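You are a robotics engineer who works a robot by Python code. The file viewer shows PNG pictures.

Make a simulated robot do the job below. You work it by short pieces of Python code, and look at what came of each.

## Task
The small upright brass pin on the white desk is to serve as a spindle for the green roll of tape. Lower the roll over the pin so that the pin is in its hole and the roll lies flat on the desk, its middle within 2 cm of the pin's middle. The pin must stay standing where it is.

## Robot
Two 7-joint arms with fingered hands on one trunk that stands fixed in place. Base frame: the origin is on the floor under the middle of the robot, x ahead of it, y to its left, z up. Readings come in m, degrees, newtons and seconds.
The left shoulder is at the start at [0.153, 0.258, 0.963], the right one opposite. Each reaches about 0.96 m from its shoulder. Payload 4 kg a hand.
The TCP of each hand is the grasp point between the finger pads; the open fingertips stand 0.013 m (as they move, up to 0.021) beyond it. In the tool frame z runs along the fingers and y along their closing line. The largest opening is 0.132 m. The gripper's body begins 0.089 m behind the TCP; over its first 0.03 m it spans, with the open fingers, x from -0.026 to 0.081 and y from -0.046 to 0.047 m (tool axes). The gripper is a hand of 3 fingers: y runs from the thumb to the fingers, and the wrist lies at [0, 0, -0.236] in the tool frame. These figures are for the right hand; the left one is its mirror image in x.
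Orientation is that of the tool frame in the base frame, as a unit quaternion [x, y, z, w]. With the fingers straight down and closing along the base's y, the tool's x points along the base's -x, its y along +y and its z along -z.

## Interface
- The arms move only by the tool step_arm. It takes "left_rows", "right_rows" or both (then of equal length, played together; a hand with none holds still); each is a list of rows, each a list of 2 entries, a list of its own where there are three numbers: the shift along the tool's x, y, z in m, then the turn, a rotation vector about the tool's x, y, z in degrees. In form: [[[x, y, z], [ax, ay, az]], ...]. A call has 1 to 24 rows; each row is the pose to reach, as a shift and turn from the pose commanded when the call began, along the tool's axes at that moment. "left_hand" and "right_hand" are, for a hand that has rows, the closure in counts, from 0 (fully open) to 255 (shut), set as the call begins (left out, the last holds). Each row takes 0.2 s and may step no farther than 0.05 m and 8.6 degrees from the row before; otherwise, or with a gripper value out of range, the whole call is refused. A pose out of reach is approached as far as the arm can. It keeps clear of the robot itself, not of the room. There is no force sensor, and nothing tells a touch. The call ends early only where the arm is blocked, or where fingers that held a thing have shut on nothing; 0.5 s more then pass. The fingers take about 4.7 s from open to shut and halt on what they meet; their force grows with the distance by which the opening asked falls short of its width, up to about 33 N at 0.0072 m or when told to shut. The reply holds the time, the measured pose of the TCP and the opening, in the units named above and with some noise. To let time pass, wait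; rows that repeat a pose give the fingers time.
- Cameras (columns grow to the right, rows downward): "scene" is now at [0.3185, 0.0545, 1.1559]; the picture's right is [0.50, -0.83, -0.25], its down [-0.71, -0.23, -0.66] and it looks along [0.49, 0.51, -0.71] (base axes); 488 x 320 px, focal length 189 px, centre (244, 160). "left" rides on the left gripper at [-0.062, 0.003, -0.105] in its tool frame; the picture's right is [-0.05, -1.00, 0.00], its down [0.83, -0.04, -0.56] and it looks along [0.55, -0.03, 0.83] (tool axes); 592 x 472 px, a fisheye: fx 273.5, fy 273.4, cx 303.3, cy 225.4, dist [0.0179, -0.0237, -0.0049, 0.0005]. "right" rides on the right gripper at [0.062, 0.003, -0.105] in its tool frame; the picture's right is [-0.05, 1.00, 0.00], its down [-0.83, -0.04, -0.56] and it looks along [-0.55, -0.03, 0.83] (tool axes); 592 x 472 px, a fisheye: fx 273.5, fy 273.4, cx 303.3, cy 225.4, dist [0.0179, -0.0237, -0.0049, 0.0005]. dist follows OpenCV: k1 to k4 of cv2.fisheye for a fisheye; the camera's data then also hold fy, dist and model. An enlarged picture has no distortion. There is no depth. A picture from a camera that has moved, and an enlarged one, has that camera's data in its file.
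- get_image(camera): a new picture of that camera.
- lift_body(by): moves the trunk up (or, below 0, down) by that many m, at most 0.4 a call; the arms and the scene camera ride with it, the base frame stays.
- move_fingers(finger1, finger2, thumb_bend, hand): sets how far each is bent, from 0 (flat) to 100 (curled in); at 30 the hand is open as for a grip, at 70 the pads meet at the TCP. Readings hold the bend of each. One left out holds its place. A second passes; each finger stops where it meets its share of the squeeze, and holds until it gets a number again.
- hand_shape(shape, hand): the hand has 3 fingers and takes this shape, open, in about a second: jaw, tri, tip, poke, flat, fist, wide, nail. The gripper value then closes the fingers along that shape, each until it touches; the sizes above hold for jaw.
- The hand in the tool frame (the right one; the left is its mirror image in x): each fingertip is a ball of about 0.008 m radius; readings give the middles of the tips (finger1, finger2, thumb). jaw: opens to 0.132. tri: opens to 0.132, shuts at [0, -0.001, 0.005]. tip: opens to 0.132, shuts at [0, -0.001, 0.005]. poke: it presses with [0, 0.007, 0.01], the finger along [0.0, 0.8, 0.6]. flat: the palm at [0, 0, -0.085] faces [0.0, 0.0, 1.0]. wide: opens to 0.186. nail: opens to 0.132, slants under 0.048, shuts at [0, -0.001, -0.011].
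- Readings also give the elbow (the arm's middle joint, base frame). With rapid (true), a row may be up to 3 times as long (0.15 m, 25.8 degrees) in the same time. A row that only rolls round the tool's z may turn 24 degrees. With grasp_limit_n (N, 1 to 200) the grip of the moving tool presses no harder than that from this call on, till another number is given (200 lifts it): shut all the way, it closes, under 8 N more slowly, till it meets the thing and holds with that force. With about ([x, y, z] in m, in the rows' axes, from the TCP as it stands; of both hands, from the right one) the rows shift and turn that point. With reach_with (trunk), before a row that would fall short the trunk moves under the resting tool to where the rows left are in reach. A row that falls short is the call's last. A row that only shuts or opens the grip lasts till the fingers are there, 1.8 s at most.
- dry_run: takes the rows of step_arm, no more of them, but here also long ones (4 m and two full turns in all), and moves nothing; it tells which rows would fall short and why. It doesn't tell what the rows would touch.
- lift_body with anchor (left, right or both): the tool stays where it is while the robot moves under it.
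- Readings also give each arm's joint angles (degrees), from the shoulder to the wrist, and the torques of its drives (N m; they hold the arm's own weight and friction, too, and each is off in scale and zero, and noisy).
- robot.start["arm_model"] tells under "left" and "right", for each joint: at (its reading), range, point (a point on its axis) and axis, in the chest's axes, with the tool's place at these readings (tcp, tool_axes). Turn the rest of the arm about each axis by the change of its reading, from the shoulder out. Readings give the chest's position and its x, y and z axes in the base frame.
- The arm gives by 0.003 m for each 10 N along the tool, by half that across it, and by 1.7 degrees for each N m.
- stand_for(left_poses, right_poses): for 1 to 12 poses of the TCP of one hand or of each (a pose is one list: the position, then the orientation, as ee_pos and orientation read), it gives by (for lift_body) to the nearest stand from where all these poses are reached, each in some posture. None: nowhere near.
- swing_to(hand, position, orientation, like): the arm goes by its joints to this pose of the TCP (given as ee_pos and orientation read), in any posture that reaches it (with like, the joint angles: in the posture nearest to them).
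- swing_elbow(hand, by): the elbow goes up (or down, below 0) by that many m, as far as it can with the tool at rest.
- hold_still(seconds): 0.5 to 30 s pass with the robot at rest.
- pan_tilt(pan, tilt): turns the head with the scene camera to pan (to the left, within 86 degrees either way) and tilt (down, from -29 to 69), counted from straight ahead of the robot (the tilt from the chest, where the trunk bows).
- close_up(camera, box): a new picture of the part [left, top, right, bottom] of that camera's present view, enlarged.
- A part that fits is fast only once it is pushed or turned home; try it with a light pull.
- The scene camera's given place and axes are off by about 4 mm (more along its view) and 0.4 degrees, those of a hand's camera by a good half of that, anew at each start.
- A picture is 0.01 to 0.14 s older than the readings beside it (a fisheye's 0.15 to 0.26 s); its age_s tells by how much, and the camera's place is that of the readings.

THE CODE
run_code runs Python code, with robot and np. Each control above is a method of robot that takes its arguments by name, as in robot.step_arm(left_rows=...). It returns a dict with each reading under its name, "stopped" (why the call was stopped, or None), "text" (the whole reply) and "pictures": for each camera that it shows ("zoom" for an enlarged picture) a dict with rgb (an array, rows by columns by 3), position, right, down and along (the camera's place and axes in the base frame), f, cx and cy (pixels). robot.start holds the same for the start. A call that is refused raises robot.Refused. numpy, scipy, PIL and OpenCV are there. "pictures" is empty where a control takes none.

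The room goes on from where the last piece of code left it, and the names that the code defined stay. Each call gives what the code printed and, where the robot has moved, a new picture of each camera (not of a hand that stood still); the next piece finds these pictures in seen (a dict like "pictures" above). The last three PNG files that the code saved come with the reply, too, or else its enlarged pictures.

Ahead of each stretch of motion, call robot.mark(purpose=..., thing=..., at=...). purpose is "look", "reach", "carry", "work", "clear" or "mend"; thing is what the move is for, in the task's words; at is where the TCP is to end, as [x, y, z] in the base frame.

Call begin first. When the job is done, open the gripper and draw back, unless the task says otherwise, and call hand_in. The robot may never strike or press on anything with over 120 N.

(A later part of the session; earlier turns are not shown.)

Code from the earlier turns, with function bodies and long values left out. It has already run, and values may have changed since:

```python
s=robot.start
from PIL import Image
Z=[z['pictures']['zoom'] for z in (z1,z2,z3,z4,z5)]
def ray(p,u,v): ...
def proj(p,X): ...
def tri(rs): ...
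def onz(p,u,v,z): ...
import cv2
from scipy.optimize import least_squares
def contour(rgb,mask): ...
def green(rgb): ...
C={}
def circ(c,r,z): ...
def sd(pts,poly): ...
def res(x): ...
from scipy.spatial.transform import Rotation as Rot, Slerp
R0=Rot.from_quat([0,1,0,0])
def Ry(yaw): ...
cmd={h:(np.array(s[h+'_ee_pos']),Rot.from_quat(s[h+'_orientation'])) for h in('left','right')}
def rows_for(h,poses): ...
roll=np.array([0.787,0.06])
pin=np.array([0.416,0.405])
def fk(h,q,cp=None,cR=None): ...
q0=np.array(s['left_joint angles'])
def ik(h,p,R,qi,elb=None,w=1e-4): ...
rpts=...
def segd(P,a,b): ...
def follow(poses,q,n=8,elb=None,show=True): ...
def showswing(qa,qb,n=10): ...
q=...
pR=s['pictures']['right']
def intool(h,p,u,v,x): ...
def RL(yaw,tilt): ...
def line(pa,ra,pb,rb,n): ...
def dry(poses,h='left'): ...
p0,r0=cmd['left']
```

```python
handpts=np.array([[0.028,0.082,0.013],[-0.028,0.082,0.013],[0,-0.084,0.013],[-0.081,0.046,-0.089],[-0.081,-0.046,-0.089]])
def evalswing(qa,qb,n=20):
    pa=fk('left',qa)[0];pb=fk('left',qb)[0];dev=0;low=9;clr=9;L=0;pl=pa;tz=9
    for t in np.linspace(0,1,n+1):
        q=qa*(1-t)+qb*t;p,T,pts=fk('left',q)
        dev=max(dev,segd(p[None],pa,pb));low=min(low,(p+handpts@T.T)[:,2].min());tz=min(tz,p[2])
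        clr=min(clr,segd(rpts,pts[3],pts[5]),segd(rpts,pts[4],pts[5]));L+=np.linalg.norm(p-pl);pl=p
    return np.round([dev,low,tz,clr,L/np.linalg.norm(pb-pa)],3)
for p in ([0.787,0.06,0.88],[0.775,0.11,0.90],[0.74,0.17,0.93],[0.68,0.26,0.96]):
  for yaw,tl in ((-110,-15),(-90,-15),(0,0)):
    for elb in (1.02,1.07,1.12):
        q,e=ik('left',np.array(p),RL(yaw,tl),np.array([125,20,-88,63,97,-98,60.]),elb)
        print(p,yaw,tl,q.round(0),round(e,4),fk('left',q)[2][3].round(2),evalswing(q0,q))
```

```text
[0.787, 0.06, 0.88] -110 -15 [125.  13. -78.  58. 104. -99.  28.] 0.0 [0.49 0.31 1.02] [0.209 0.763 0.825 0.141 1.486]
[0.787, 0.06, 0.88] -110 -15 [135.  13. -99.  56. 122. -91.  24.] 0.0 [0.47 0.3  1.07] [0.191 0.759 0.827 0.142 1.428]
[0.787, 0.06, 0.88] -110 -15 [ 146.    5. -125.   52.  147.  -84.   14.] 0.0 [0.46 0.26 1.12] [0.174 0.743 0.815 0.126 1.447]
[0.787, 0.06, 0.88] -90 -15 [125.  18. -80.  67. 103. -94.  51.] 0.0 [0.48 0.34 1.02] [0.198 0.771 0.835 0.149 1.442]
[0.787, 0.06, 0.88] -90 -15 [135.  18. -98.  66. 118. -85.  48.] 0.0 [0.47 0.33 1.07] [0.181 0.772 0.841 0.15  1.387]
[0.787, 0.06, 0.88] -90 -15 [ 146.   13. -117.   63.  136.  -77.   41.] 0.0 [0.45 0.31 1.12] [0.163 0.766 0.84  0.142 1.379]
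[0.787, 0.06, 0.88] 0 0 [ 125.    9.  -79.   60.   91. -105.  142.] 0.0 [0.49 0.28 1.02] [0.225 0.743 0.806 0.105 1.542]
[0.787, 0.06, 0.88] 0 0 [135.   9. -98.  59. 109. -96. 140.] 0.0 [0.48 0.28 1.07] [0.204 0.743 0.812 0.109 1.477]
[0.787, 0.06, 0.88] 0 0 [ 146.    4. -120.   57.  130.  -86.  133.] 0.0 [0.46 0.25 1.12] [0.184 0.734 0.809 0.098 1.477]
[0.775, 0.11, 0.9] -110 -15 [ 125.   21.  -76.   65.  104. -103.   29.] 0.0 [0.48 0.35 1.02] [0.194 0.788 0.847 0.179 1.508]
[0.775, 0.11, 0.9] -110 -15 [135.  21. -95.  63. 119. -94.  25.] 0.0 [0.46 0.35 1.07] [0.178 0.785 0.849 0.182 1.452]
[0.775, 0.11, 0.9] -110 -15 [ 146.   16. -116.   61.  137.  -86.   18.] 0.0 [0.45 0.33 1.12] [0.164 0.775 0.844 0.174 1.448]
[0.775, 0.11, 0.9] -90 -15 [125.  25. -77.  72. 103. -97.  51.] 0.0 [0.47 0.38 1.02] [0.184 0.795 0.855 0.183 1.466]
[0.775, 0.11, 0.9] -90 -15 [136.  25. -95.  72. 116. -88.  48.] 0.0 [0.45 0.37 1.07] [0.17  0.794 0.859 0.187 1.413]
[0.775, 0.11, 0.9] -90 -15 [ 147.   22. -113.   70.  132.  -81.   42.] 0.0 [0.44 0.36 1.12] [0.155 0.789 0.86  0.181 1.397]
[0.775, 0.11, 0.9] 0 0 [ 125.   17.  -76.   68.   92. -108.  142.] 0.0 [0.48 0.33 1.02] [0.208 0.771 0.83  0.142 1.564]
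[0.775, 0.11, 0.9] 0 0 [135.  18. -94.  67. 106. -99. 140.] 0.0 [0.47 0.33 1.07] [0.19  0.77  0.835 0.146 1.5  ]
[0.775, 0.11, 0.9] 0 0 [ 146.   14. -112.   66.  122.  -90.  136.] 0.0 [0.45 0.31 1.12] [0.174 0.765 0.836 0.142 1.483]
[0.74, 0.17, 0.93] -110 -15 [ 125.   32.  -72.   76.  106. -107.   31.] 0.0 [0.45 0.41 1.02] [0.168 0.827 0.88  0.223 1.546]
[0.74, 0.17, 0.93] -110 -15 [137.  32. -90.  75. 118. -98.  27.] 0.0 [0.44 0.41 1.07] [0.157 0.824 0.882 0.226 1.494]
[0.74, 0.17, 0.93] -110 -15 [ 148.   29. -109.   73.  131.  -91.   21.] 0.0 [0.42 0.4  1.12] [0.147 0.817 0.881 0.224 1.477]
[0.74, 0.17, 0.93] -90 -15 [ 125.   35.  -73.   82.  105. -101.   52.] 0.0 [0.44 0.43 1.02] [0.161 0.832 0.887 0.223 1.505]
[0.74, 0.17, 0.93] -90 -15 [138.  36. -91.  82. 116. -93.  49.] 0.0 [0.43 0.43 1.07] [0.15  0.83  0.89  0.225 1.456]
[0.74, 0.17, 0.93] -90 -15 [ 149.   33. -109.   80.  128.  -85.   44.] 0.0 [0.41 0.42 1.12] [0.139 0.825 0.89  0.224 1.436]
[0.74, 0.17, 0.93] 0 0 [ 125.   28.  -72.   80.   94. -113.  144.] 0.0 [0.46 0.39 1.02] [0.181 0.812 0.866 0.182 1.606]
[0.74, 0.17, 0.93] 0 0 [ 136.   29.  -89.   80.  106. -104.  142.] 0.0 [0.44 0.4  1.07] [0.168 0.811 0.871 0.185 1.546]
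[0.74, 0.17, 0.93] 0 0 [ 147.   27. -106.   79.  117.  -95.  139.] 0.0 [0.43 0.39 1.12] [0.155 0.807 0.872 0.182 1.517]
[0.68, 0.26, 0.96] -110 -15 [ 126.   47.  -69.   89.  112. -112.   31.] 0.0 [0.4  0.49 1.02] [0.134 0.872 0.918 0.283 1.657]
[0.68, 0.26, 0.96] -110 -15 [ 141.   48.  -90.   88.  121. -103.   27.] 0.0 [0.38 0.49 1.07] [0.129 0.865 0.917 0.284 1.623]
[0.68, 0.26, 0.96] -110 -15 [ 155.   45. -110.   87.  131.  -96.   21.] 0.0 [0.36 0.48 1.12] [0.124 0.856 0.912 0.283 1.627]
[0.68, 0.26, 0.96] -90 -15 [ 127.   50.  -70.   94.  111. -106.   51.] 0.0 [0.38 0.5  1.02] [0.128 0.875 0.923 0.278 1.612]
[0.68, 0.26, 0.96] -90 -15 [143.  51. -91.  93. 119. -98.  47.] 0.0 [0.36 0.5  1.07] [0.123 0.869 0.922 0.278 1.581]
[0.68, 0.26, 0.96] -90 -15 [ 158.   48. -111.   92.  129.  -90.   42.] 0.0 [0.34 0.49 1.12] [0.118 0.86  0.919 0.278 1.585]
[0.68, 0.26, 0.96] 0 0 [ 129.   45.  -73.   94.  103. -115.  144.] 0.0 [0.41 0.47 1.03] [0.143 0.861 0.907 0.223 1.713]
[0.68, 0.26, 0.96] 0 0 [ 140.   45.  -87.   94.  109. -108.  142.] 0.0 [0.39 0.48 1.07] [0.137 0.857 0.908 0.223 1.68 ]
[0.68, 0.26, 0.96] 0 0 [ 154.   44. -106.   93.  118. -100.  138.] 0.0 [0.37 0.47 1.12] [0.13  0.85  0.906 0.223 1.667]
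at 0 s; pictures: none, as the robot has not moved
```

```python
for tl in (20,25,30,35,40):
    for az in (110,130,150):
        yaw=az-180
        q,e=ik('left',np.array([*roll,0.755]),RL(yaw,-tl),np.array([-50,145,90,85,100,-80,100.]),1.03)
        P=[([*roll,0.82],RL(yaw,-tl)),([*roll,0.755],RL(yaw,-tl)),([*roll,0.80],RL(yaw,-tl)),([*pin,0.84],RL(-130,-tl)),([*pin,0.755],RL(-130,-tl)),([*pin,0.87],RL(-130,-tl))]
        print(tl,az,q.round(0),round(e,4),dry(P)[:150])
```

```text
20 110 [-63. 147.  90.  90.  95. -69.  77.] 0.0239 left hand would fall short: row 1, 2, 3 (row 1: joint 2 at its end (1 is at the shoulder); short by 0.047 m and 6.0 degrees; another posture of the ar
20 130 [-62. 147.  89.  94.  87. -68. 102.] 0.018 left hand would fall short: row 1, 2, 3 (row 1: joint 2 at its end (1 is at the shoulder); short by 0.039 m and 4.0 degrees; another posture of the ar
20 150 [-62. 147.  88.  98.  79. -70. 127.] 0.0213 left hand would fall short: row 1, 2, 3 (row 1: joint 2 at its end (1 is at the shoulder); short by 0.045 m and 3.0 degrees; another posture of the ar
25 110 [-63. 147.  90.  89.  97. -66.  75.] 0.0105 left hand would fall short: row 1, 2, 3 (row 1: joint 2 at its end (1 is at the shoulder); short by 0.023 m and 3.0 degrees; another posture of the ar
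25 130 [-61. 147.  86.  94.  87. -63. 102.] 0.0029 left hand would fall short: row 1, 2, 3 (row 1: joint 2 at its end (1 is at the shoulder); short by 0.011 m and 1.0 degrees; another posture of the ar
25 150 [-62. 147.  86.  98.  75. -66. 129.] 0.0071 left hand would fall short: row 1, 2, 3 (row 1: joint 2 at its end (1 is at the shoulder); short by 0.02 m and 1.0 degrees; another posture of the arm
30 110 [-57. 147.  81.  88. 106. -57.  71.] 0.0005 every row is in reach
30 130 [-49. 147.  70.  97.  95. -48. 103.] 0.0 every row is in reach
30 150 [-52. 147.  72. 101.  77. -54. 135.] 0.0001 every row is in reach
35 110 [-49. 147.  70.  89. 117. -46.  66.] 0.0 every row is in reach
35 130 [-48. 144.  67. 100.  91. -41. 105.] 0.0 every row is in reach
35 150 [-48. 146.  65. 105.  71. -46. 141.] 0.0 every row is in reach
40 110 [-49. 145.  68.  91. 121. -40.  62.] 0.0 every row is in reach
40 130 [-48. 142.  64. 103.  87. -34. 109.] 0.0 every row is in reach
40 150 [-48. 144.  62. 108.  62. -41. 149.] 0.0 every row is in reach
at 0 s; pictures: scene
```

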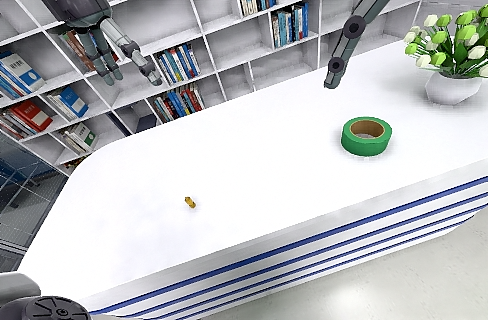

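```python
from math import comb
LEAN=32
Rg=RL(-50,-LEAN)
def ease(n):
    t=np.linspace(0,1,n+1)[1:]; return t*t*(3-2*t)
def bez(cp,ra,rb,n):
    cp=np.array(cp,float);k=len(cp)-1;t=np.linspace(0,1,400)
    B=sum(comb(k,i)*(t**i*(1-t)**(k-i))[:,None]*cp[i] for i in range(k+1))
    L=np.r_[0,np.cumsum(np.linalg.norm(np.diff(B,axis=0),axis=1))];L/=L[-1]
    sl=Slerp([0,1],Rot.concatenate([ra,rb]))
    return [(np.array([np.interp(e,L,B[:,j]) for j in range(3)]),sl(min(e,1))) for e in ease(n)]
def go(poses,h='left',**kw):
    r=robot.step_arm(**{h+'_rows':rows_for(h,poses)},**kw)
    cmd[h]=(np.array(poses[-1][0]),poses[-1][1])
    print('stopped',r['stopped'])
    for k in ('ee_pos','orientation','gripper_width','bend','fingertips','joint angles','joint torques','elbow'): print(k,r[h+'_'+k])
    print('cmd',cmd[h][0].round(4),'rot err',np.degrees((Rot.from_quat(r[h+'_orientation'])*cmd[h][1].inv()).as_rotvec()).round(2),'chest',r['chest position'])
    return r
tz=Rg.apply([0,0,1]);print(tz)
top=np.array([*roll,0.776])
pre=top-0.055*tz
P=bez([p0,pre-0.12*tz,pre],r0,Rg,18)
d=dry(P);print(pre,d)
print(dry([(pre,Rg),(top+0.015*tz,Rg),(top+[-0.01,0.012,0.05],Rg),([*pin,0.85],RL(-120,-LEAN)),([*pin,0.76],RL(-120,-LEAN))]))
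for y in (-50,-70,-90,-110): print(y,dry([(pre,Rg),(top+0.015*tz,Rg),(top+[-0.01,0.012,0.05],Rg),([*pin,0.85],RL(y,-LEAN)),([*pin,0.76],RL(y,-LEAN))])[:140])
if d.startswith('every'):
    robot.mark(purpose='reach',thing='green roll of tape',at=[float(v) for v in top+0.015*tz])
    r1=go(P,left_hand=0)
```

```text
[ 0.34062554 -0.40594171 -0.8480481 ]
[0.7682656  0.08232679 0.82264265] every row is in reach
every row is in reach
-50 left hand would fall short: row 4, 5 (row 4: joint 4 at its end (1 is at the shoulder); short by 0.171 m and 0.0 degrees; another posture of
-70 every row is in reach
-90 every row is in reach
-110 every row is in reach
stopped None
ee_pos [0.7683, 0.0797, 0.8221]
orientation [0.404, 0.872, -0.118, 0.249]
gripper_width 0.1316
bend [30.0, 30.0, 30.0]
fingertips [[-0.0121, 0.0747, 0.0043], [0.0116, 0.074, 0.0053], [-0.0001, -0.0744, 0.004]]
joint angles [-36.4, 142.1, 65.6, 103.7, 102.7, -47.4, 102.6]
joint torques [20.77, 0.36, 11.23, -2.91, -1.13, 0.72, 0.02]
elbow [0.4158, 0.442, 1.0826]
cmd [0.7683 0.0823 0.8226] rot err [-0.17  0.2   0.21] chest [0.1247, 0.0011, 0.9777]
at 5 s; pictures: scene, left
```

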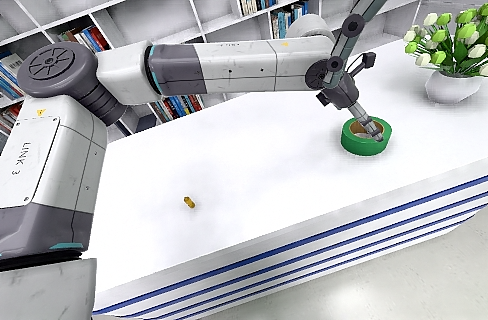

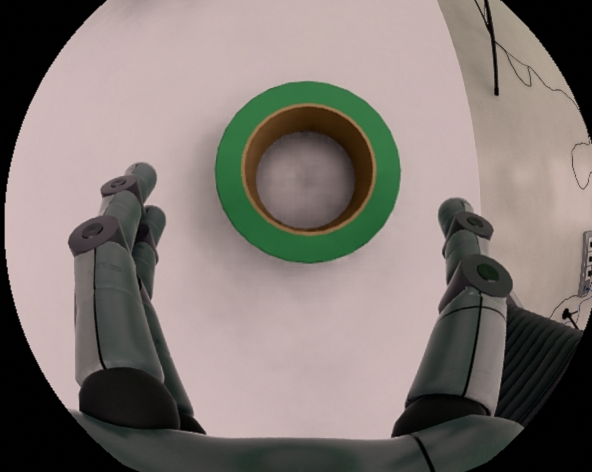

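```python
g=robot.get_image(camera='left');pl1=g['pictures']['left']
print(g['text'][:300]);print({a:b for a,b in pl1.items() if a!='rgb'}); print(seen['left']['position'])
zz=robot.close_up(camera='left',box=[205,70,411,276])['pictures']['zoom']
Z.append(zz);C[5]=contour(zz['rgb'],green(zz['rgb']))
def res2(x,idx,wt):
    cx,cy,z0,z1_,R,r=x;out=[]
    for i,w in zip(idx,wt):
        outer=proj(Z[i],np.vstack([circ((cx,cy),R,z0),circ((cx,cy),R,z1_)]))
        inner=proj(Z[i],circ((cx,cy),r,z1_))
        out+= [w*sd(C[i][0][::5],outer)/Z[i]['f']*400, w*sd(C[i][1][::5],inner)/Z[i]['f']*400]
    return np.concatenate(out)
for idx in ((0,2,5),(2,5),(0,5)):
    f=least_squares(res2,[0.787,0.06,0.73,0.776,0.055,0.04],x_scale=0.01,args=(idx,[1]*3));print(idx,f.x.round(4),np.std(f.fun))
def fitc(P):
    A=np.c_[2*P[:,:2],np.ones(len(P))];b=(P[:,:2]**2).sum(1);x=np.linalg.lstsq(A,b,rcond=None)[0]
    return x[:2],np.sqrt(x[2]+x[0]**2+x[1]**2)
for zt in (0.772,0.776,0.78):
    for k in (0,1):
        c,rr=fitc(np.array([onz(zz,u,v,zt) for u,v in C[5][k][::5]]))
        print(zt,k,c.round(4),round(rr,4),Rot.from_quat(r1['left_orientation']).inv().apply(np.r_[c,zt]-r1['left_ee_pos']).round(4))
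tips=np.array(r1['left_ee_pos'])+Rot.from_quat(r1['left_orientation']).apply(r1['left_fingertips'])
print(proj(pl1,tips))
im=cv2.resize(pl1['rgb'],None,fx=2,fy=2,interpolation=cv2.INTER_CUBIC)
for u,v in proj(pl1,tips): cv2.circle(im,(int(2*u),int(2*v)),30,(255,0,0),1)
Image.fromarray(im).save('ov.png')
```

```text
taken
{'position': array([0.7709, 0.0844, 0.945 ]), 'right': array([-0.7342, -0.6782,  0.0301]), 'down': array([-0.6774,  0.7349,  0.0323]), 'along': array([-0.044 ,  0.0034, -0.9991]), 'f': 273.5, 'cx': 303.3, 'cy': 225.4, 'fy': 273.4, 'dist': array([ 0.0179, -0.0237, -0.0049,  0.0005]), 'model': 'fisheye', 'age_s': 0.227}
[0.7709 0.0844 0.945 ]
(0, 2, 5) [0.7847 0.0569 0.7365 0.7822 0.0576 0.0414] 2.0304857327125845
(2, 5) [0.7846 0.0569 0.7377 0.7833 0.0573 0.0412] 1.5118015881522855
(0, 5) [0.7849 0.0565 0.7357 0.7808 0.0582 0.0419] 1.987658448627553
0.772 0 [0.7857 0.0549] 0.0614 [ 0.001  -0.0025  0.0585]
0.772 1 [0.7858 0.0547] 0.0442 [ 0.0008 -0.0026  0.0586]
0.776 0 [0.7853 0.0556] 0.06 [-0.0005 -0.0023  0.0547]
0.776 1 [0.7854 0.0554] 0.0432 [-0.0007 -0.0024  0.0548]
0.78 0 [0.785  0.0563] 0.0586 [-0.002  -0.0022  0.0509]
0.78 1 [0.7851 0.0561] 0.0421 [-0.0022 -0.0023  0.051 ]
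[[152.96131127 181.27047151]
 [164.38848962 221.27416123]
 [449.63948428 216.18982132]]
at 5 s; pictures: ov.png
```

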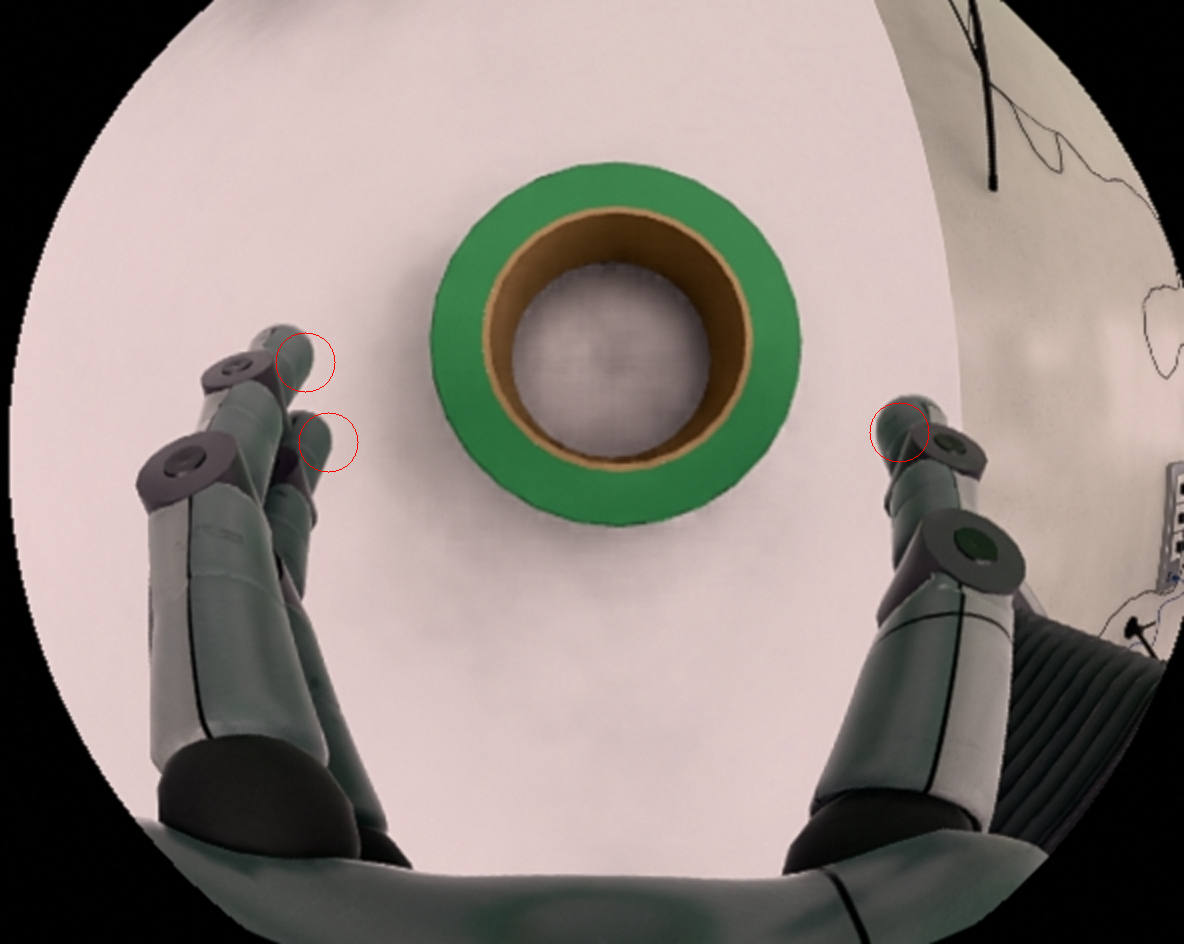

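```python
def crop(p,u0,v0,w,h,k=8):
    im=cv2.resize(p['rgb'][v0:v0+h,u0:u0+w],None,fx=k,fy=k,interpolation=cv2.INTER_CUBIC)
    im=(255*(im/255.)**0.7).astype(np.uint8)
    for u in range((u0//10+1)*10,u0+w,10):
        x=int((u-u0+.5)*k);cv2.line(im,(x,0),(x,8),(255,0,0));cv2.putText(im,str(u),(x-12,20),0,0.4,(255,0,0))
        for v in range((v0//10+1)*10,v0+h,10): cv2.circle(im,(x,int((v-v0+.5)*k)),1,(255,0,0),-1)
    for v in range((v0//10+1)*10,v0+h,10):
        y=int((v-v0+.5)*k);cv2.putText(im,str(v),(0,y+4),0,0.4,(255,0,0))
    return im
Image.fromarray(np.hstack([crop(pl1,95,150,80,100,7),crop(pl1,425,180,80,100,7)])).save('l.png')
Image.fromarray(np.hstack([crop(pR,110,180,80,100,7),crop(pR,425,150,80,100,7)])).save('r.png')
tipsR=np.array(s['right_ee_pos'])+Rot.from_quat(s['right_orientation']).apply(s['right_fingertips'])
print(proj(pR,tipsR))
```

```text
[[453.60561384 179.23197272]
 [444.03381074 220.71936578]
 [156.2168523  216.08596319]]
at 5 s; pictures: l.png, r.png
```

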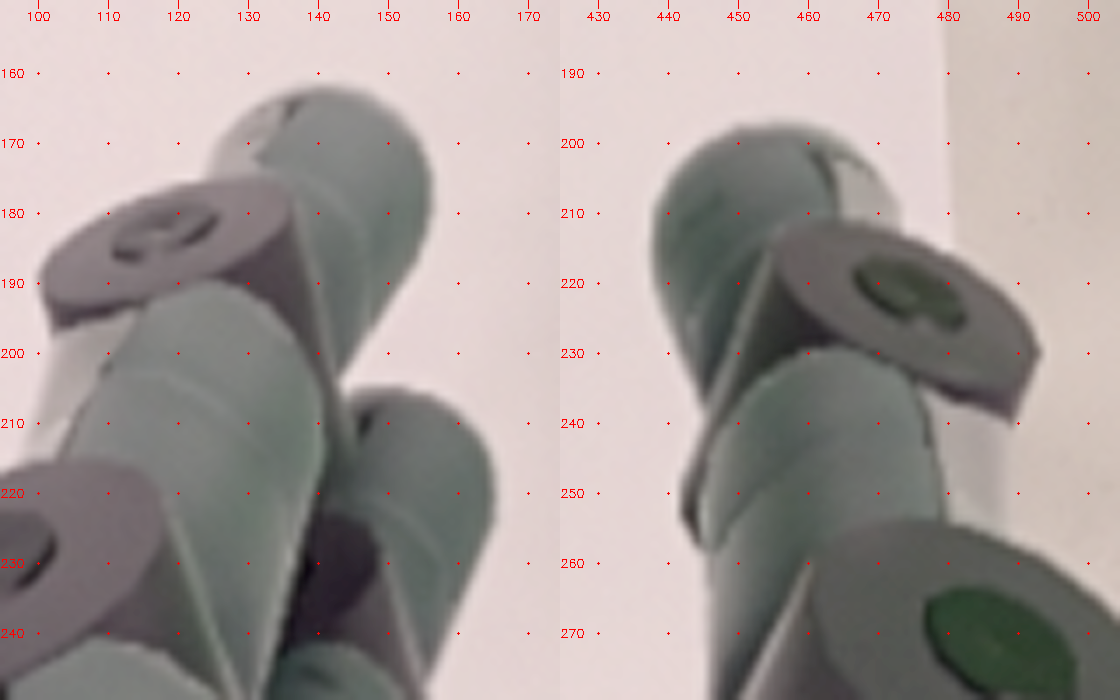

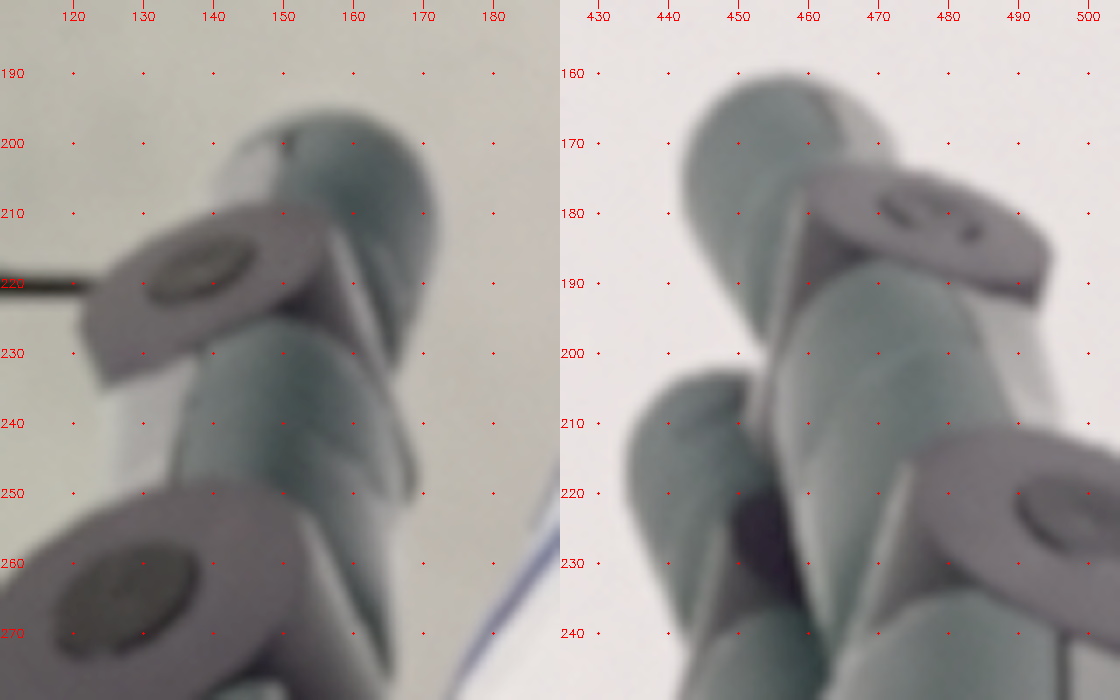

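```python
def adj(p,e):
    A=np.stack([p['right'],p['down'],p['along']],1)
    A2=A@Rot.from_rotvec(e[3:6]).as_matrix()
    q=dict(p);q['position']=p['position']+A@e[:3];q['right'],q['down'],q['along']=A2.T
    return q
camof={0:0,1:0,2:1,3:2,4:1,5:2}
def full(x):
    cx,cy,z0,z1_,R,r,px,py,ph,ps=x[:10];E=x[10:].reshape(3,6);out=[]
    Q={i:adj(Z[i],E[camof[i]]) for i in camof}
    for i in (0,2,5):
        outer=proj(Q[i],np.vstack([circ((cx,cy),R,z0),circ((cx,cy),R,z1_)]))
        inner=proj(Q[i],circ((cx,cy),r,z1_))
        for c,pl in ((C[i][0],outer),(C[i][1],inner)):
            c=c[::max(1,len(c)//30)];out.append(sd(c,pl)/2.0)
    for z,obs in ((z0+ph,((1,219.5,132),(3,302,364),(4,302,433))),(z0+ps,((1,226.5,142),(3,298,347),(4,289,440))),(z0,((1,264,186),(3,278,277),(4,219,462)))):
        for i,u,v in obs: out.append((proj(Q[i],[px,py,z])[0]-[u,v])/2.0)
    out.append(((proj(adj(pl1,E[2]),tips)-[[140.5,178],[150.5,220],[455,214]])/1.5).ravel())
    out.append(((proj(adj(pR,E[1]),tipsR)-[[457.5,176],[448.5,217],[156,211.5]])/1.5).ravel())
    sg=np.array([[.003,.003,.007,.006,.006,.006],[.002,.002,.004,.004,.004,.004],[.002,.002,.004,.004,.004,.004]])
    out.append((E/sg).ravel())
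    return np.concatenate(out)
F=least_squares(full,np.r_[0.785,0.057,0.733,0.78,0.055,0.04,0.416,0.405,0.046,0.04,np.zeros(18)],x_scale=0.01)
print(F.x[:10].round(4),np.std(F.fun));E=F.x[10:].reshape(3,6);print(E.round(4))
print('sd',np.sqrt(np.diag(np.linalg.inv(F.jac.T@F.jac)))[:10].round(4))
Rm=Rot.from_quat(r1['left_orientation'])
print('roll top in tool',Rm.inv().apply(F.x[[0,1,3]]-r1['left_ee_pos']).round(4))
```

```text
[0.7817 0.0572 0.7367 0.7842 0.0542 0.0389 0.4176 0.4018 0.0454 0.0379] 0.4319661712608576
[[ 0.002  -0.0008  0.0005 -0.0001  0.0049 -0.0028]
 [-0.0011  0.0018  0.0023  0.0033 -0.0007  0.0017]
 [ 0.0017  0.0007  0.0084  0.0013  0.0027  0.0008]]
sd [0.0005 0.0004 0.0011 0.001  0.0002 0.0001 0.0011 0.001  0.0008 0.0009]
roll top in tool [-0.0018 -0.0041  0.0458]
at 5 s; pictures: none, as the robot has not moved
```

```python
roll=F.x[:2].copy();zd=F.x[2];zt=F.x[3];RO=F.x[4];RI=F.x[5];pin=F.x[6:8].copy();H=zt-zd
cmd['left']=(np.array(r1['left_ee_pos']),Rg)
grasp=np.r_[roll,zt]+0.018*tz
P=bez([cmd['left'][0],grasp-0.035*tz,grasp],Rg,Rg,7)
d=dry(P);print(grasp,d)
if d.startswith('every'):
    robot.mark(purpose='reach',thing='green roll of tape',at=[float(v) for v in grasp])
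    r2=go(P)
    if r2['stopped'] is None and np.linalg.norm(np.array(r2['left_ee_pos'])-grasp)<0.004:
        r3=go([(grasp,Rg)],left_hand=255,grasp_limit_n=20)
```

```text
[0.78782578 0.04988665 0.76896383] every row is in reach
stopped None
ee_pos [0.7876, 0.0515, 0.7714]
orientation [0.405, 0.872, -0.118, 0.248]
gripper_width 0.1316
bend [30.0, 30.0, 30.0]
fingertips [[-0.0121, 0.0747, 0.0043], [0.0116, 0.074, 0.0053], [-0.0001, -0.0744, 0.004]]
joint angles [-46.6, 146.0, 69.6, 99.4, 94.2, -46.4, 105.7]
joint torques [22.11, -0.46, 11.33, -1.94, -1.16, 0.84, 0.02]
elbow [0.4391, 0.4239, 1.0387]
cmd [0.7878 0.0499 0.769 ] rot err [-0.09  0.29  0.09] chest [0.1249, 0.0009, 0.9776]
stopped None
ee_pos [0.787, 0.0506, 0.7705]
orientation [0.405, 0.872, -0.115, 0.249]
gripper_width 0.0999
bend [42.0, 38.0, 40.0]
fingertips [[-0.0116, 0.0548, 0.0046], [0.012, 0.0614, 0.0061], [-0.0004, -0.0561, 0.0044]]
joint angles [-46.6, 146.1, 69.5, 99.4, 93.9, -46.3, 105.9]
joint torques [21.95, -0.59, 11.78, -2.52, -1.14, 0.82, 0.01]
elbow [0.4391, 0.4239, 1.0387]
cmd [0.7878 0.0499 0.769 ] rot err [0.16 0.05 0.19] chest [0.1248, 0.0009, 0.9777]
at 9 s; pictures: scene, left
```

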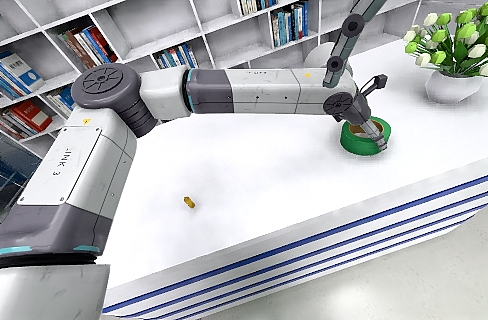

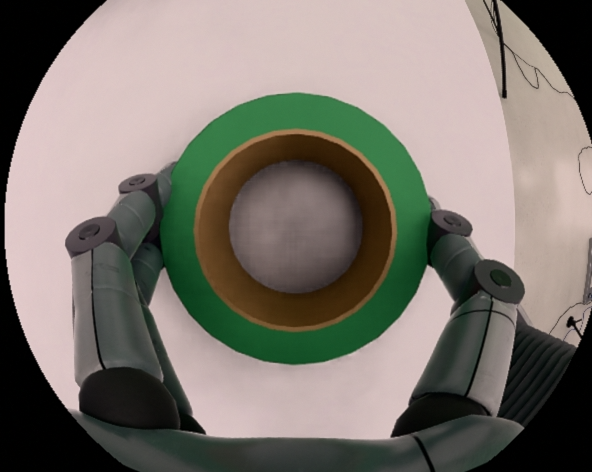

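```python
def rollfit(rd,show=None,Rb=None):
    p=adj(robot.get_image(camera='left')['pictures']['left'],E[2]);rgb=p['rgb']
    co,ci=contour(rgb,green(rgb))
    m=np.zeros(rgb.shape[:2],np.uint8);cv2.fillPoly(m,[ci.astype(np.int32)],1)
    f_=rgb.astype(float)+1
    hole=(m>0)&(f_[...,2]/f_[...,0]>0.72)&~green(rgb)
    hole=cv2.morphologyEx(hole.astype(np.uint8),cv2.MORPH_OPEN,np.ones((7,7)))
    cb=contour(rgb,hole)[0]
    D=[np.array([ray(p,u,v)[1] for u,v in c[::6]]) for c in (co,ci,cb)];o=p['position']
    def f(x):
        c=x[:3];n=np.array([x[3],x[4],1.]);n/=np.linalg.norm(n);out=[]
        for d,cc,rr in zip(D,(c,c,c-H*n),(RO,RI,Rb or x[5])):
            X=o+d*(((cc-o)@n)/(d@n))[:,None];out.append(np.linalg.norm(X-cc,axis=1)-rr)
        return np.concatenate(out)*1000
    ee=np.array(rd['left_ee_pos']);Rm=Rot.from_quat(rd['left_orientation'])
    r=least_squares(f,np.r_[ee+[0,0,0.015],0,0,0.037],loss='soft_l1',f_scale=0.3,x_scale=0.01)
    print('top centre',r.x[:3].round(4),'tilt deg',np.degrees(r.x[3:5]).round(1),'rb',r.x[5].round(4),'res',np.median(abs(r.fun)).round(2),'in tool',Rm.inv().apply(r.x[:3]-ee).round(4))
    return r.x,p
x3,p3=rollfit(r3)
off=Rot.from_quat(r3['left_orientation']).inv().apply(x3[:3]-r3['left_ee_pos'])
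Rp=RL(-95,-LEAN)
place=np.r_[pin,zt]-Rp.apply(off)
above=place+[0,0,0.075]
print(place,above)
g0=cmd['left'][0]
P=bez([g0,g0+[-0.005,0.006,0.12],g0+[-0.06,0.06,0.11],above+[0.05,-0.05,0.03],above],Rg,Rp,22)
print(np.round([p for p,_ in P],3))
print(dry(P+[(place,Rp),(place-0.12*Rp.apply([0,0,1]),Rp)]))
robot.close_up(camera='scene',box=[325,95,405,170])
```

```text
top centre [0.7825 0.0573 0.7825] tilt deg [ 0.2 -0.1] rb 0.0361 res 0.25 in tool [ 0.0005  0.0009 -0.0145]
[0.41600708 0.39382791 0.77220465] [0.41600708 0.39382791 0.84720465]
[[0.788 0.05  0.772]
 [0.787 0.051 0.782]
 [0.785 0.053 0.797]
 [0.78  0.058 0.816]
 [0.769 0.068 0.836]
 [0.752 0.085 0.851]
 [0.729 0.106 0.861]
 [0.704 0.129 0.867]
 [0.678 0.153 0.871]
 [0.65  0.178 0.873]
 [0.622 0.204 0.873]
 [0.593 0.23  0.873]
 [0.566 0.255 0.871]
 [0.539 0.28  0.87 ]
 [0.513 0.303 0.867]
 [0.49  0.325 0.865]
 [0.469 0.344 0.862]
 [0.451 0.361 0.858]
 [0.436 0.375 0.855]
 [0.425 0.385 0.851]
 [0.418 0.392 0.848]
 [0.416 0.394 0.847]]
every row is in reach
at 9 s; pictures: scene, 078_zoom.png
```

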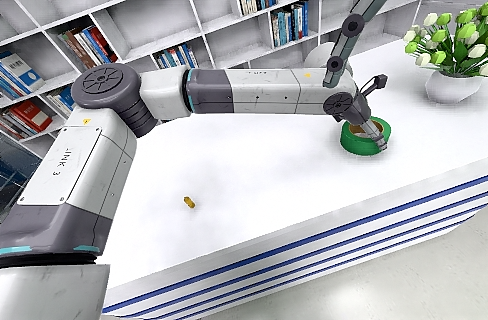

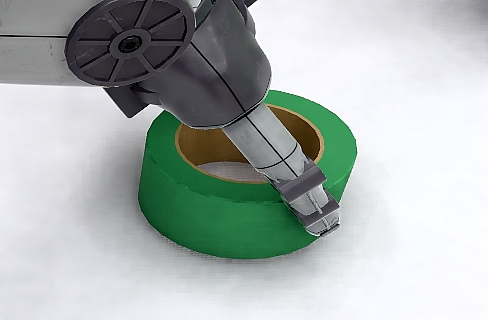

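```python
above=place+[0,0,0.083]
P=bez([g0,g0+[-0.005,0.006,0.12],g0+[-0.06,0.06,0.11],above+[0.05,-0.05,0.025],above],Rg,Rp,22)
d=dry(P);print(d)
if d.startswith('every'):
    robot.mark(purpose='carry',thing='green roll of tape',at=[float(v) for v in place])
    r4=go(P)
    x4,p4=rollfit(r4)
```

```text
every row is in reach
stopped stopped in row 8 (left hand): the held thing left the tool; the commanded pose is now the measured one
ee_pos [0.7082, 0.1248, 0.8669]
orientation [0.503, 0.819, -0.144, 0.234]
gripper_width 0.0523
bend [59.0, 56.0, 51.0]
fingertips [[-0.012, 0.0247, 0.0051], [0.0124, 0.0306, 0.0055], [-0.0004, -0.0408, 0.0038]]
joint angles [-38.6, 128.6, 77.7, 111.7, 109.5, -59.4, 85.0]
joint torques [18.37, 2.29, 11.26, -2.69, -0.9, 0.66, -0.01]
elbow [0.3684, 0.5047, 1.0552]
cmd [0.416  0.3938 0.8552] rot err [ 0.09  0.04 31.88] chest [0.1247, 0.001, 0.9776]
top centre [0.6928 0.1232 0.7813] tilt deg [ 0.1 -0.4] rb 0.036 res 0.31 in tool [ 0.0499 -0.0144  0.0698]
at 12 s; pictures: scene, left
```

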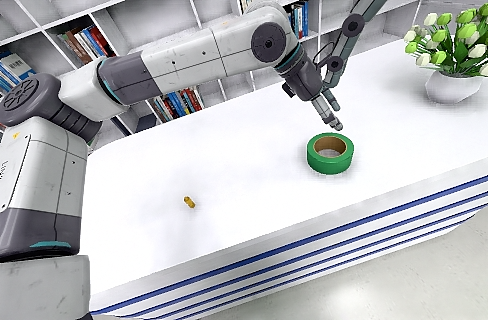

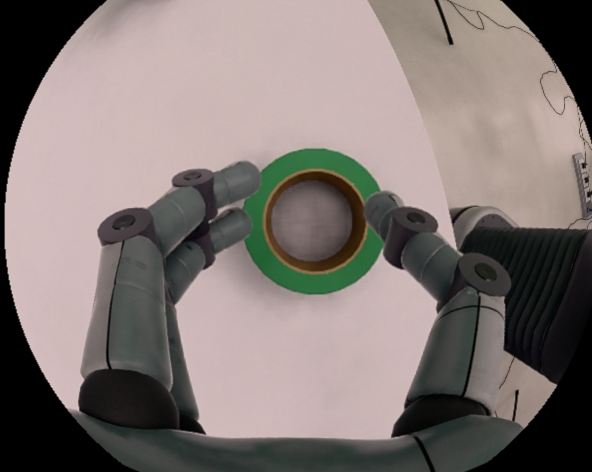

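```python
print(r3['time_s'],r2['time_s'],r4['text'])
cmd['left']=(np.array(r4['left_ee_pos']),Rot.from_quat(r4['left_orientation']))
def it(p,rd,u,v,x):
    o,d=ray(p,u,v);R=Rot.from_quat(rd['left_orientation']).inv();o=R.apply(o-rd['left_ee_pos']);d=R.apply(d)
    return (o+d*(x-o[0])/d[0]).round(4)
p1=adj(pl1,E[2])
pn=adj(robot.get_image(camera='left')['pictures']['left'],E[2])
for xs in (0.008,0.010):
  print('xs',xs)
  print('open  thumb',it(p1,r1,474.5,221.5,-xs),it(p1,r1,487,272,-xs-.001),'f1',it(p1,r1,118,182.5,-.012-xs),it(p1,r1,92,230,-.013-xs))
  print('grasp thumb',it(p3,r3,451,221,-xs),it(p3,r3,499,277,-xs-.001),'f1',it(p3,r3,138,182,-.012-xs),it(p3,r3,90,231,-.013-xs))
  print('now   thumb',it(pn,r4,416,218,-xs),it(pn,r4,483,270,-xs-.001),'f1',it(pn,r4,191,176,-.012-xs),it(pn,r4,124,221,-.013-xs))
for rd,p in ((r3,p3),(r4,pn)):
    print(proj(p,np.array(rd['left_ee_pos'])+Rot.from_quat(rd['left_orientation']).apply(rd['left_fingertips'])))
Image.fromarray(np.hstack([crop(p3,100,145,100,150,6),crop(p3,400,170,100,150,6)])).save('l.png')
Image.fromarray(np.hstack([crop(p4,150,140,300,150,2),crop(pn,150,140,300,150,2)])).save('r.png')
im=Image.open('078_zoom.png').crop((250,150,370,270)).resize((840,840),Image.BICUBIC);im.save('t.png')
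```

```text
9.3 6.5 time_s: 11.4
left_ee_pos: [0.7082, 0.1248, 0.8669]
left_orientation: [0.503, 0.819, -0.144, 0.234]
left_gripper_width: 0.0523
left_shape: jaw
left_bend: [59.0, 56.0, 51.0]
left_fingertips: [[-0.012, 0.0247, 0.0051], [0.0124, 0.0306, 0.0055], [-0.0004, -0.0408, 0.0038]]
left_joint angles: [-38.6, 128.6, 77.7, 111.7, 109.5, -59.4, 85.0]
left_joint torques: [18.37, 2.29, 11.26, -2.69, -0.9, 0.66, -0.01]
left_elbow: [0.3684, 0.5047, 1.0552]
right_ee_pos: [0.5509, 0.0249, 1.0447]
right_orientation: [0.0, 1.0, -0.001, -0.001]
right_gripper_width: 0.132
right_shape: jaw
right_bend: [30.0, 30.0, 30.0]
right_fingertips: [[0.0119, 0.074, 0.005], [-0.0123, 0.0743, 0.0056], [-0.0004, -0.0748, 0.0039]]
right_joint angles: [140.5, 13.2, -66.7, 92.7, 117.7, -115.4, 0.9]
right_joint torques: [13.12, 2.03, 13.17, -0.69, -0.43, 0.13, 0.08]
right_elbow: [0.4569, -0.3095, 1.113]
left joints allow a turn about the tool's z of: [260.0, -90.0]
trunk travel left (down, up): [-0.038, 0.423]
chest position: [0.1247, 0.001, 0.9776]
chest axes: [[0.8956, -0.0004, -0.4448], [0.0001, 1.0, -0.0007], [0.4448, 0.0006, 0.8956]]
head pan, tilt: [34.2, 24.5]
stopped in row 8 (left hand): the held thing left the tool; the commanded pose is now the measured one
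xs 0.008
open  thumb [-0.008  -0.0723 -0.0147] [-0.009  -0.0582 -0.0467] f1 [-0.02    0.071  -0.0171] [-0.021   0.059  -0.0494]
grasp thumb [-0.008  -0.0596 -0.0157] [-0.009  -0.062  -0.0489] f1 [-0.02    0.0579 -0.0178] [-0.021   0.056  -0.0498]
now   thumb [-0.008  -0.0441 -0.0159] [-0.009  -0.0571 -0.0462] f1 [-0.02    0.0378 -0.0144] [-0.021   0.0464 -0.0455]
xs 0.01
open  thumb [-0.01   -0.0693 -0.018 ] [-0.011  -0.0557 -0.0488] f1 [-0.022   0.0674 -0.0214] [-0.023   0.0559 -0.052 ]
grasp thumb [-0.01   -0.0571 -0.019 ] [-0.011  -0.0594 -0.0509] f1 [-0.022   0.0548 -0.0221] [-0.023   0.053  -0.0524]
now   thumb [-0.01   -0.0422 -0.0193] [-0.011  -0.0547 -0.0484] f1 [-0.022   0.0357 -0.0189] [-0.023   0.0438 -0.0484]
[[172.88309168 177.31759479]
 [170.69535872 220.8017902 ]
 [420.93378017 210.86068537]]
[[239.428732   175.34804266]
 [230.58169385 223.58363437]
 [390.05953026 208.54999916]]
Traceback (most recent call last):
  File "code20", line 18, in <module>
    im=Image.open('078_zoom.png').crop((250,150,370,270)).resize((840,840),Image.BICUBIC);im.save('t.png')
       ~~~~~~~~~~^^^^^^^^^^^^^^^^
FileNotFoundError: [Errno 2] No such file or directory: '078_zoom.png'
at 13 s; pictures: l.png, r.png
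```

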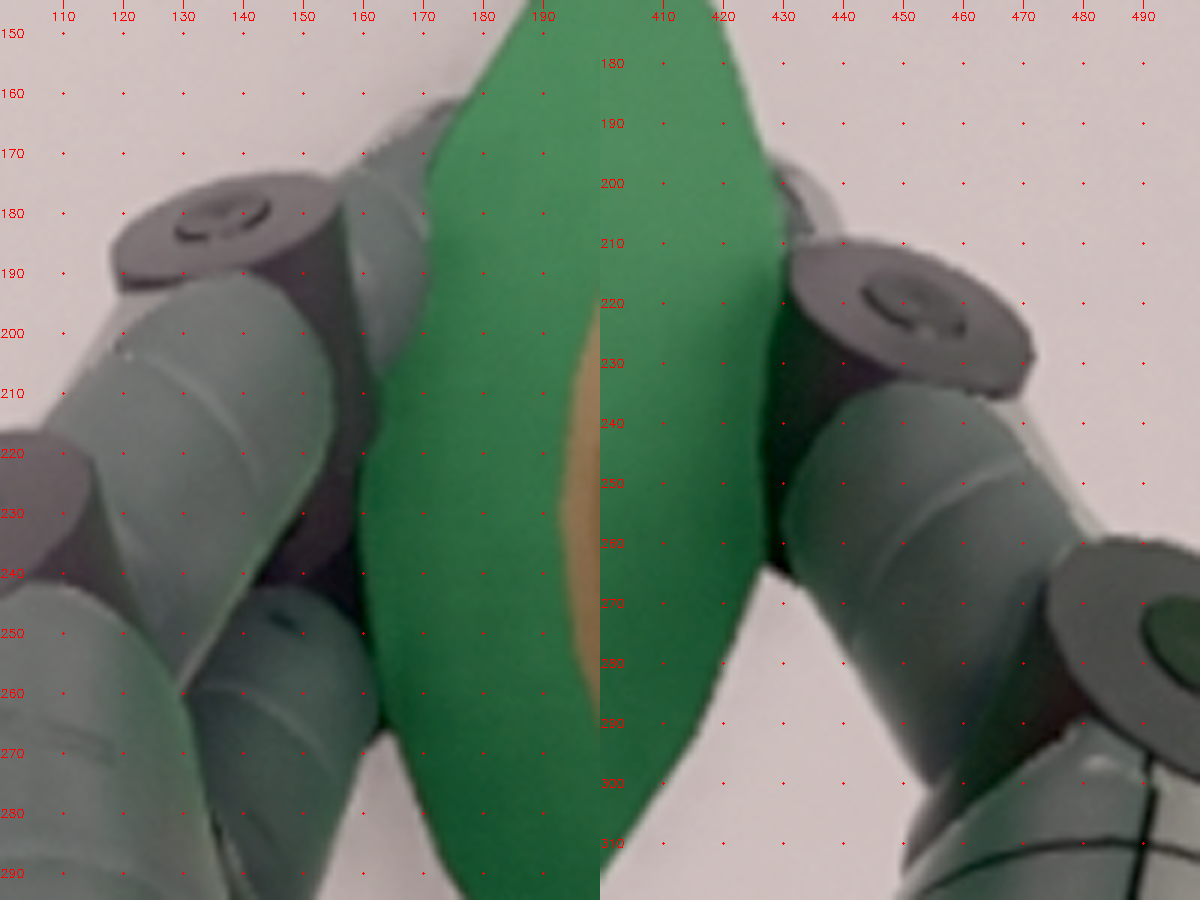

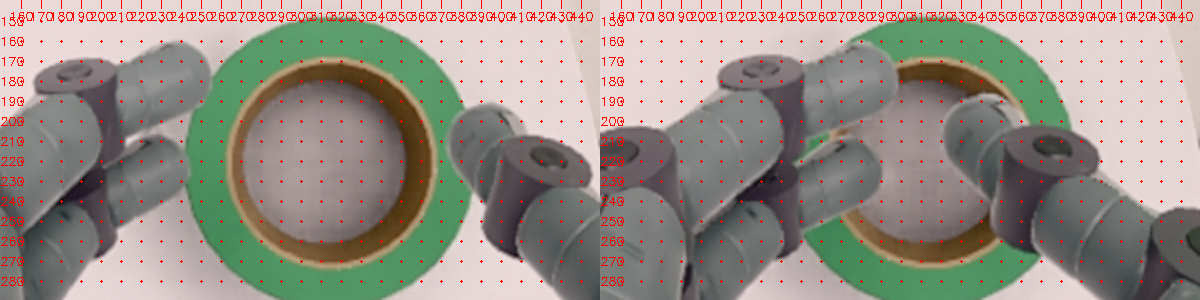

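```python
ps=robot.close_up(camera='scene',box=[296,120,366,190])['pictures']['zoom']
roll=x4[:2].copy();zt=0.783;zd=zt-H
print(roll)
for L in (12,14,16,18):
    for yg in (-63,-80):
        for yp in (-125,-145):
            Rg=RL(yg,-L);Rp=RL(yp,-L)
            gr=np.r_[roll,zt-0.0155]+0.008*Rg.apply([0,0,1]);pl=np.r_[pin,zt-0.0155]+0.008*Rp.apply([0,0,1])
            print(L,yg,yp,dry([(gr+[0,0,0.06],Rg),(gr,Rg),(gr+[0,0,0.03],Rg),(pl+[0,0,0.07],Rp),(pl-[0,0,0.004],Rp),(pl+[0,0,0.13],Rp)])[:135])
```

```text
[0.69280443 0.12316533]
12 -63 -125 every row is in reach
12 -63 -145 every row is in reach
12 -80 -125 every row is in reach
12 -80 -145 every row is in reach
14 -63 -125 every row is in reach
14 -63 -145 every row is in reach
14 -80 -125 every row is in reach
14 -80 -145 every row is in reach
16 -63 -125 every row is in reach
16 -63 -145 every row is in reach
16 -80 -125 every row is in reach
16 -80 -145 left hand would fall short: row 6 (row 6: joint 1, 6 at its end (1 is at the shoulder); short by 0.005 m and 0.0 degrees; another postu
18 -63 -125 every row is in reach
18 -63 -145 left hand would fall short: row 6 (row 6: joint 1, 6 at its end (1 is at the shoulder); short by 0.006 m and 0.0 degrees; another postu
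18 -80 -125 every row is in reach
18 -80 -145 left hand would fall short: row 6 (row 6: joint 1, 6 at its end (1 is at the shoulder); short by 0.009 m and 0.0 degrees; another postu
at 13 s; pictures: scene, left, 085_zoom.png
```

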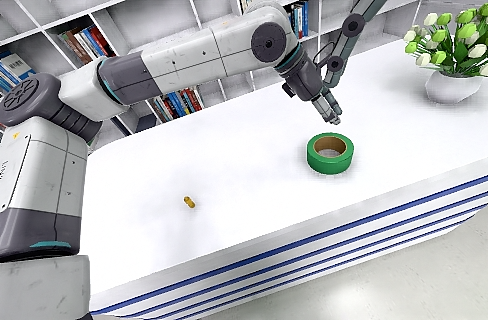

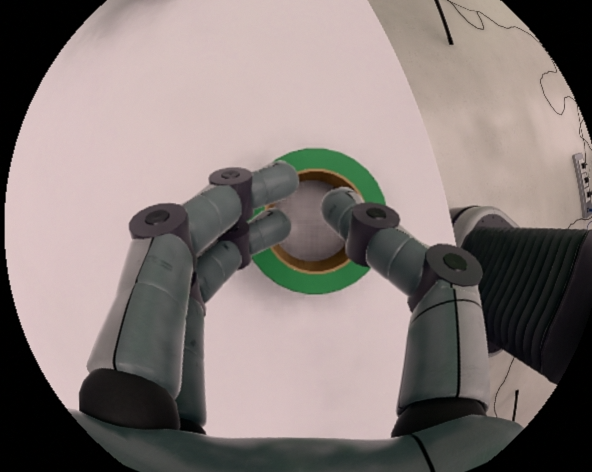

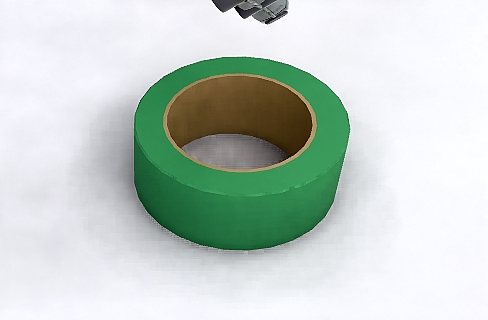

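```python
LEAN=12
Rg=RL(-68,-LEAN);tz=Rg.apply([0,0,1])
grasp=np.r_[roll,zt-0.0155]+0.008*tz
pre=grasp+[0,0,0.054]
P=bez([cmd['left'][0],pre],cmd['left'][1],Rg,20)
d=dry(P+[(grasp,Rg)]);print(grasp,d)
if d.startswith('every'):
    robot.mark(purpose='mend',thing='green roll of tape',at=[float(v) for v in grasp])
    r5=go(P,left_hand=0)
    x5,p5=rollfit(r5)
```

```text
[0.69342751 0.12162315 0.75967482] every row is in reach
stopped None
ee_pos [0.6929, 0.123, 0.8142]
orientation [0.557, 0.824, -0.058, 0.09]
gripper_width 0.1318
bend [29.0, 30.0, 28.0]
fingertips [[-0.0122, 0.0733, 0.0049], [0.0127, 0.0738, 0.0053], [-0.0004, -0.0753, 0.0035]]
joint angles [-37.7, 140.3, 72.2, 105.9, 109.8, -72.1, 83.8]
joint torques [20.04, 1.37, 10.97, -2.58, -1.08, 0.57, 0.04]
elbow [0.4079, 0.4521, 1.0776]
cmd [0.6934 0.1216 0.8137] rot err [-0.16 -0.36 -0.09] chest [0.1247, 0.0011, 0.9776]
top centre [0.6939 0.1247 0.7808] tilt deg [-0.3 -0.6] rb 0.036 res 0.23 in tool [0.0083 0.0013 0.0324]
at 17 s; pictures: scene, left
```

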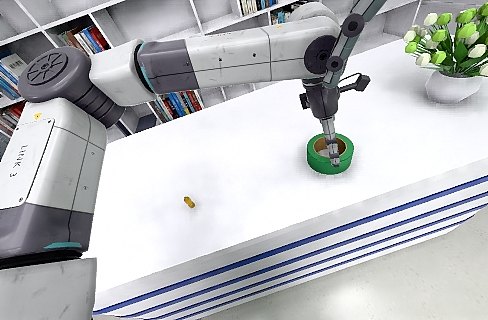

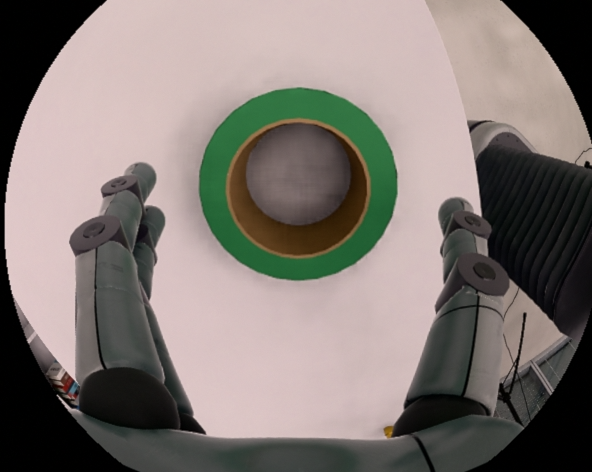

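```python
roll=np.array([0.6936,0.1240])
grasp=np.r_[roll,zt-0.016]+0.008*tz
P=bez([cmd['left'][0],grasp+[0,0,0.03],grasp],Rg,Rg,7)
r6=go(P)
if r6['stopped'] is None and np.linalg.norm(np.array(r6['left_ee_pos'])-grasp)<0.004:
    r7=go([(grasp,Rg)],left_hand=255,grasp_limit_n=200)
    print(r6['time_s'],r7['time_s'])
    x7,p7=rollfit(r7)
    robot.close_up(camera='scene',box=[296,120,366,190])
```

```text
stopped None
ee_pos [0.6934, 0.123, 0.7595]
orientation [0.557, 0.824, -0.058, 0.09]
gripper_width 0.1318
bend [29.0, 30.0, 28.0]
fingertips [[-0.0122, 0.0733, 0.0049], [0.0127, 0.0738, 0.0053], [-0.0004, -0.0753, 0.0035]]
joint angles [-41.4, 140.0, 69.5, 107.7, 105.1, -67.4, 85.0]
joint torques [20.5, 0.35, 10.99, -2.08, -1.1, 0.58, 0.04]
elbow [0.4168, 0.4546, 1.056]
cmd [0.6942 0.1225 0.7592] rot err [-0.16 -0.36 -0.09] chest [0.1262, 0.0022, 0.9748]
stopped None
ee_pos [0.6933, 0.1231, 0.7596]
orientation [0.557, 0.824, -0.058, 0.09]
gripper_width 0.0971
bend [42.0, 39.0, 41.0]
fingertips [[-0.012, 0.054, 0.0045], [0.0118, 0.0595, 0.0064], [-0.0002, -0.0581, 0.0055]]
joint angles [-41.4, 140.0, 69.5, 107.8, 105.0, -67.4, 85.1]
joint torques [20.62, 0.98, 11.17, -2.46, -1.18, 0.65, 0.05]
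elbow [0.4168, 0.4546, 1.056]
cmd [0.6942 0.1225 0.7592] rot err [-0.16 -0.36 -0.09] chest [0.126, 0.0023, 0.9748]
19.3 21.6
top centre [0.6922 0.122  0.7825] tilt deg [-0.3 -0.1] rb 0.036 res 0.24 in tool [-0.0055 -0.0014 -0.0223]
at 22 s; pictures: scene, left, 110_zoom.png
```

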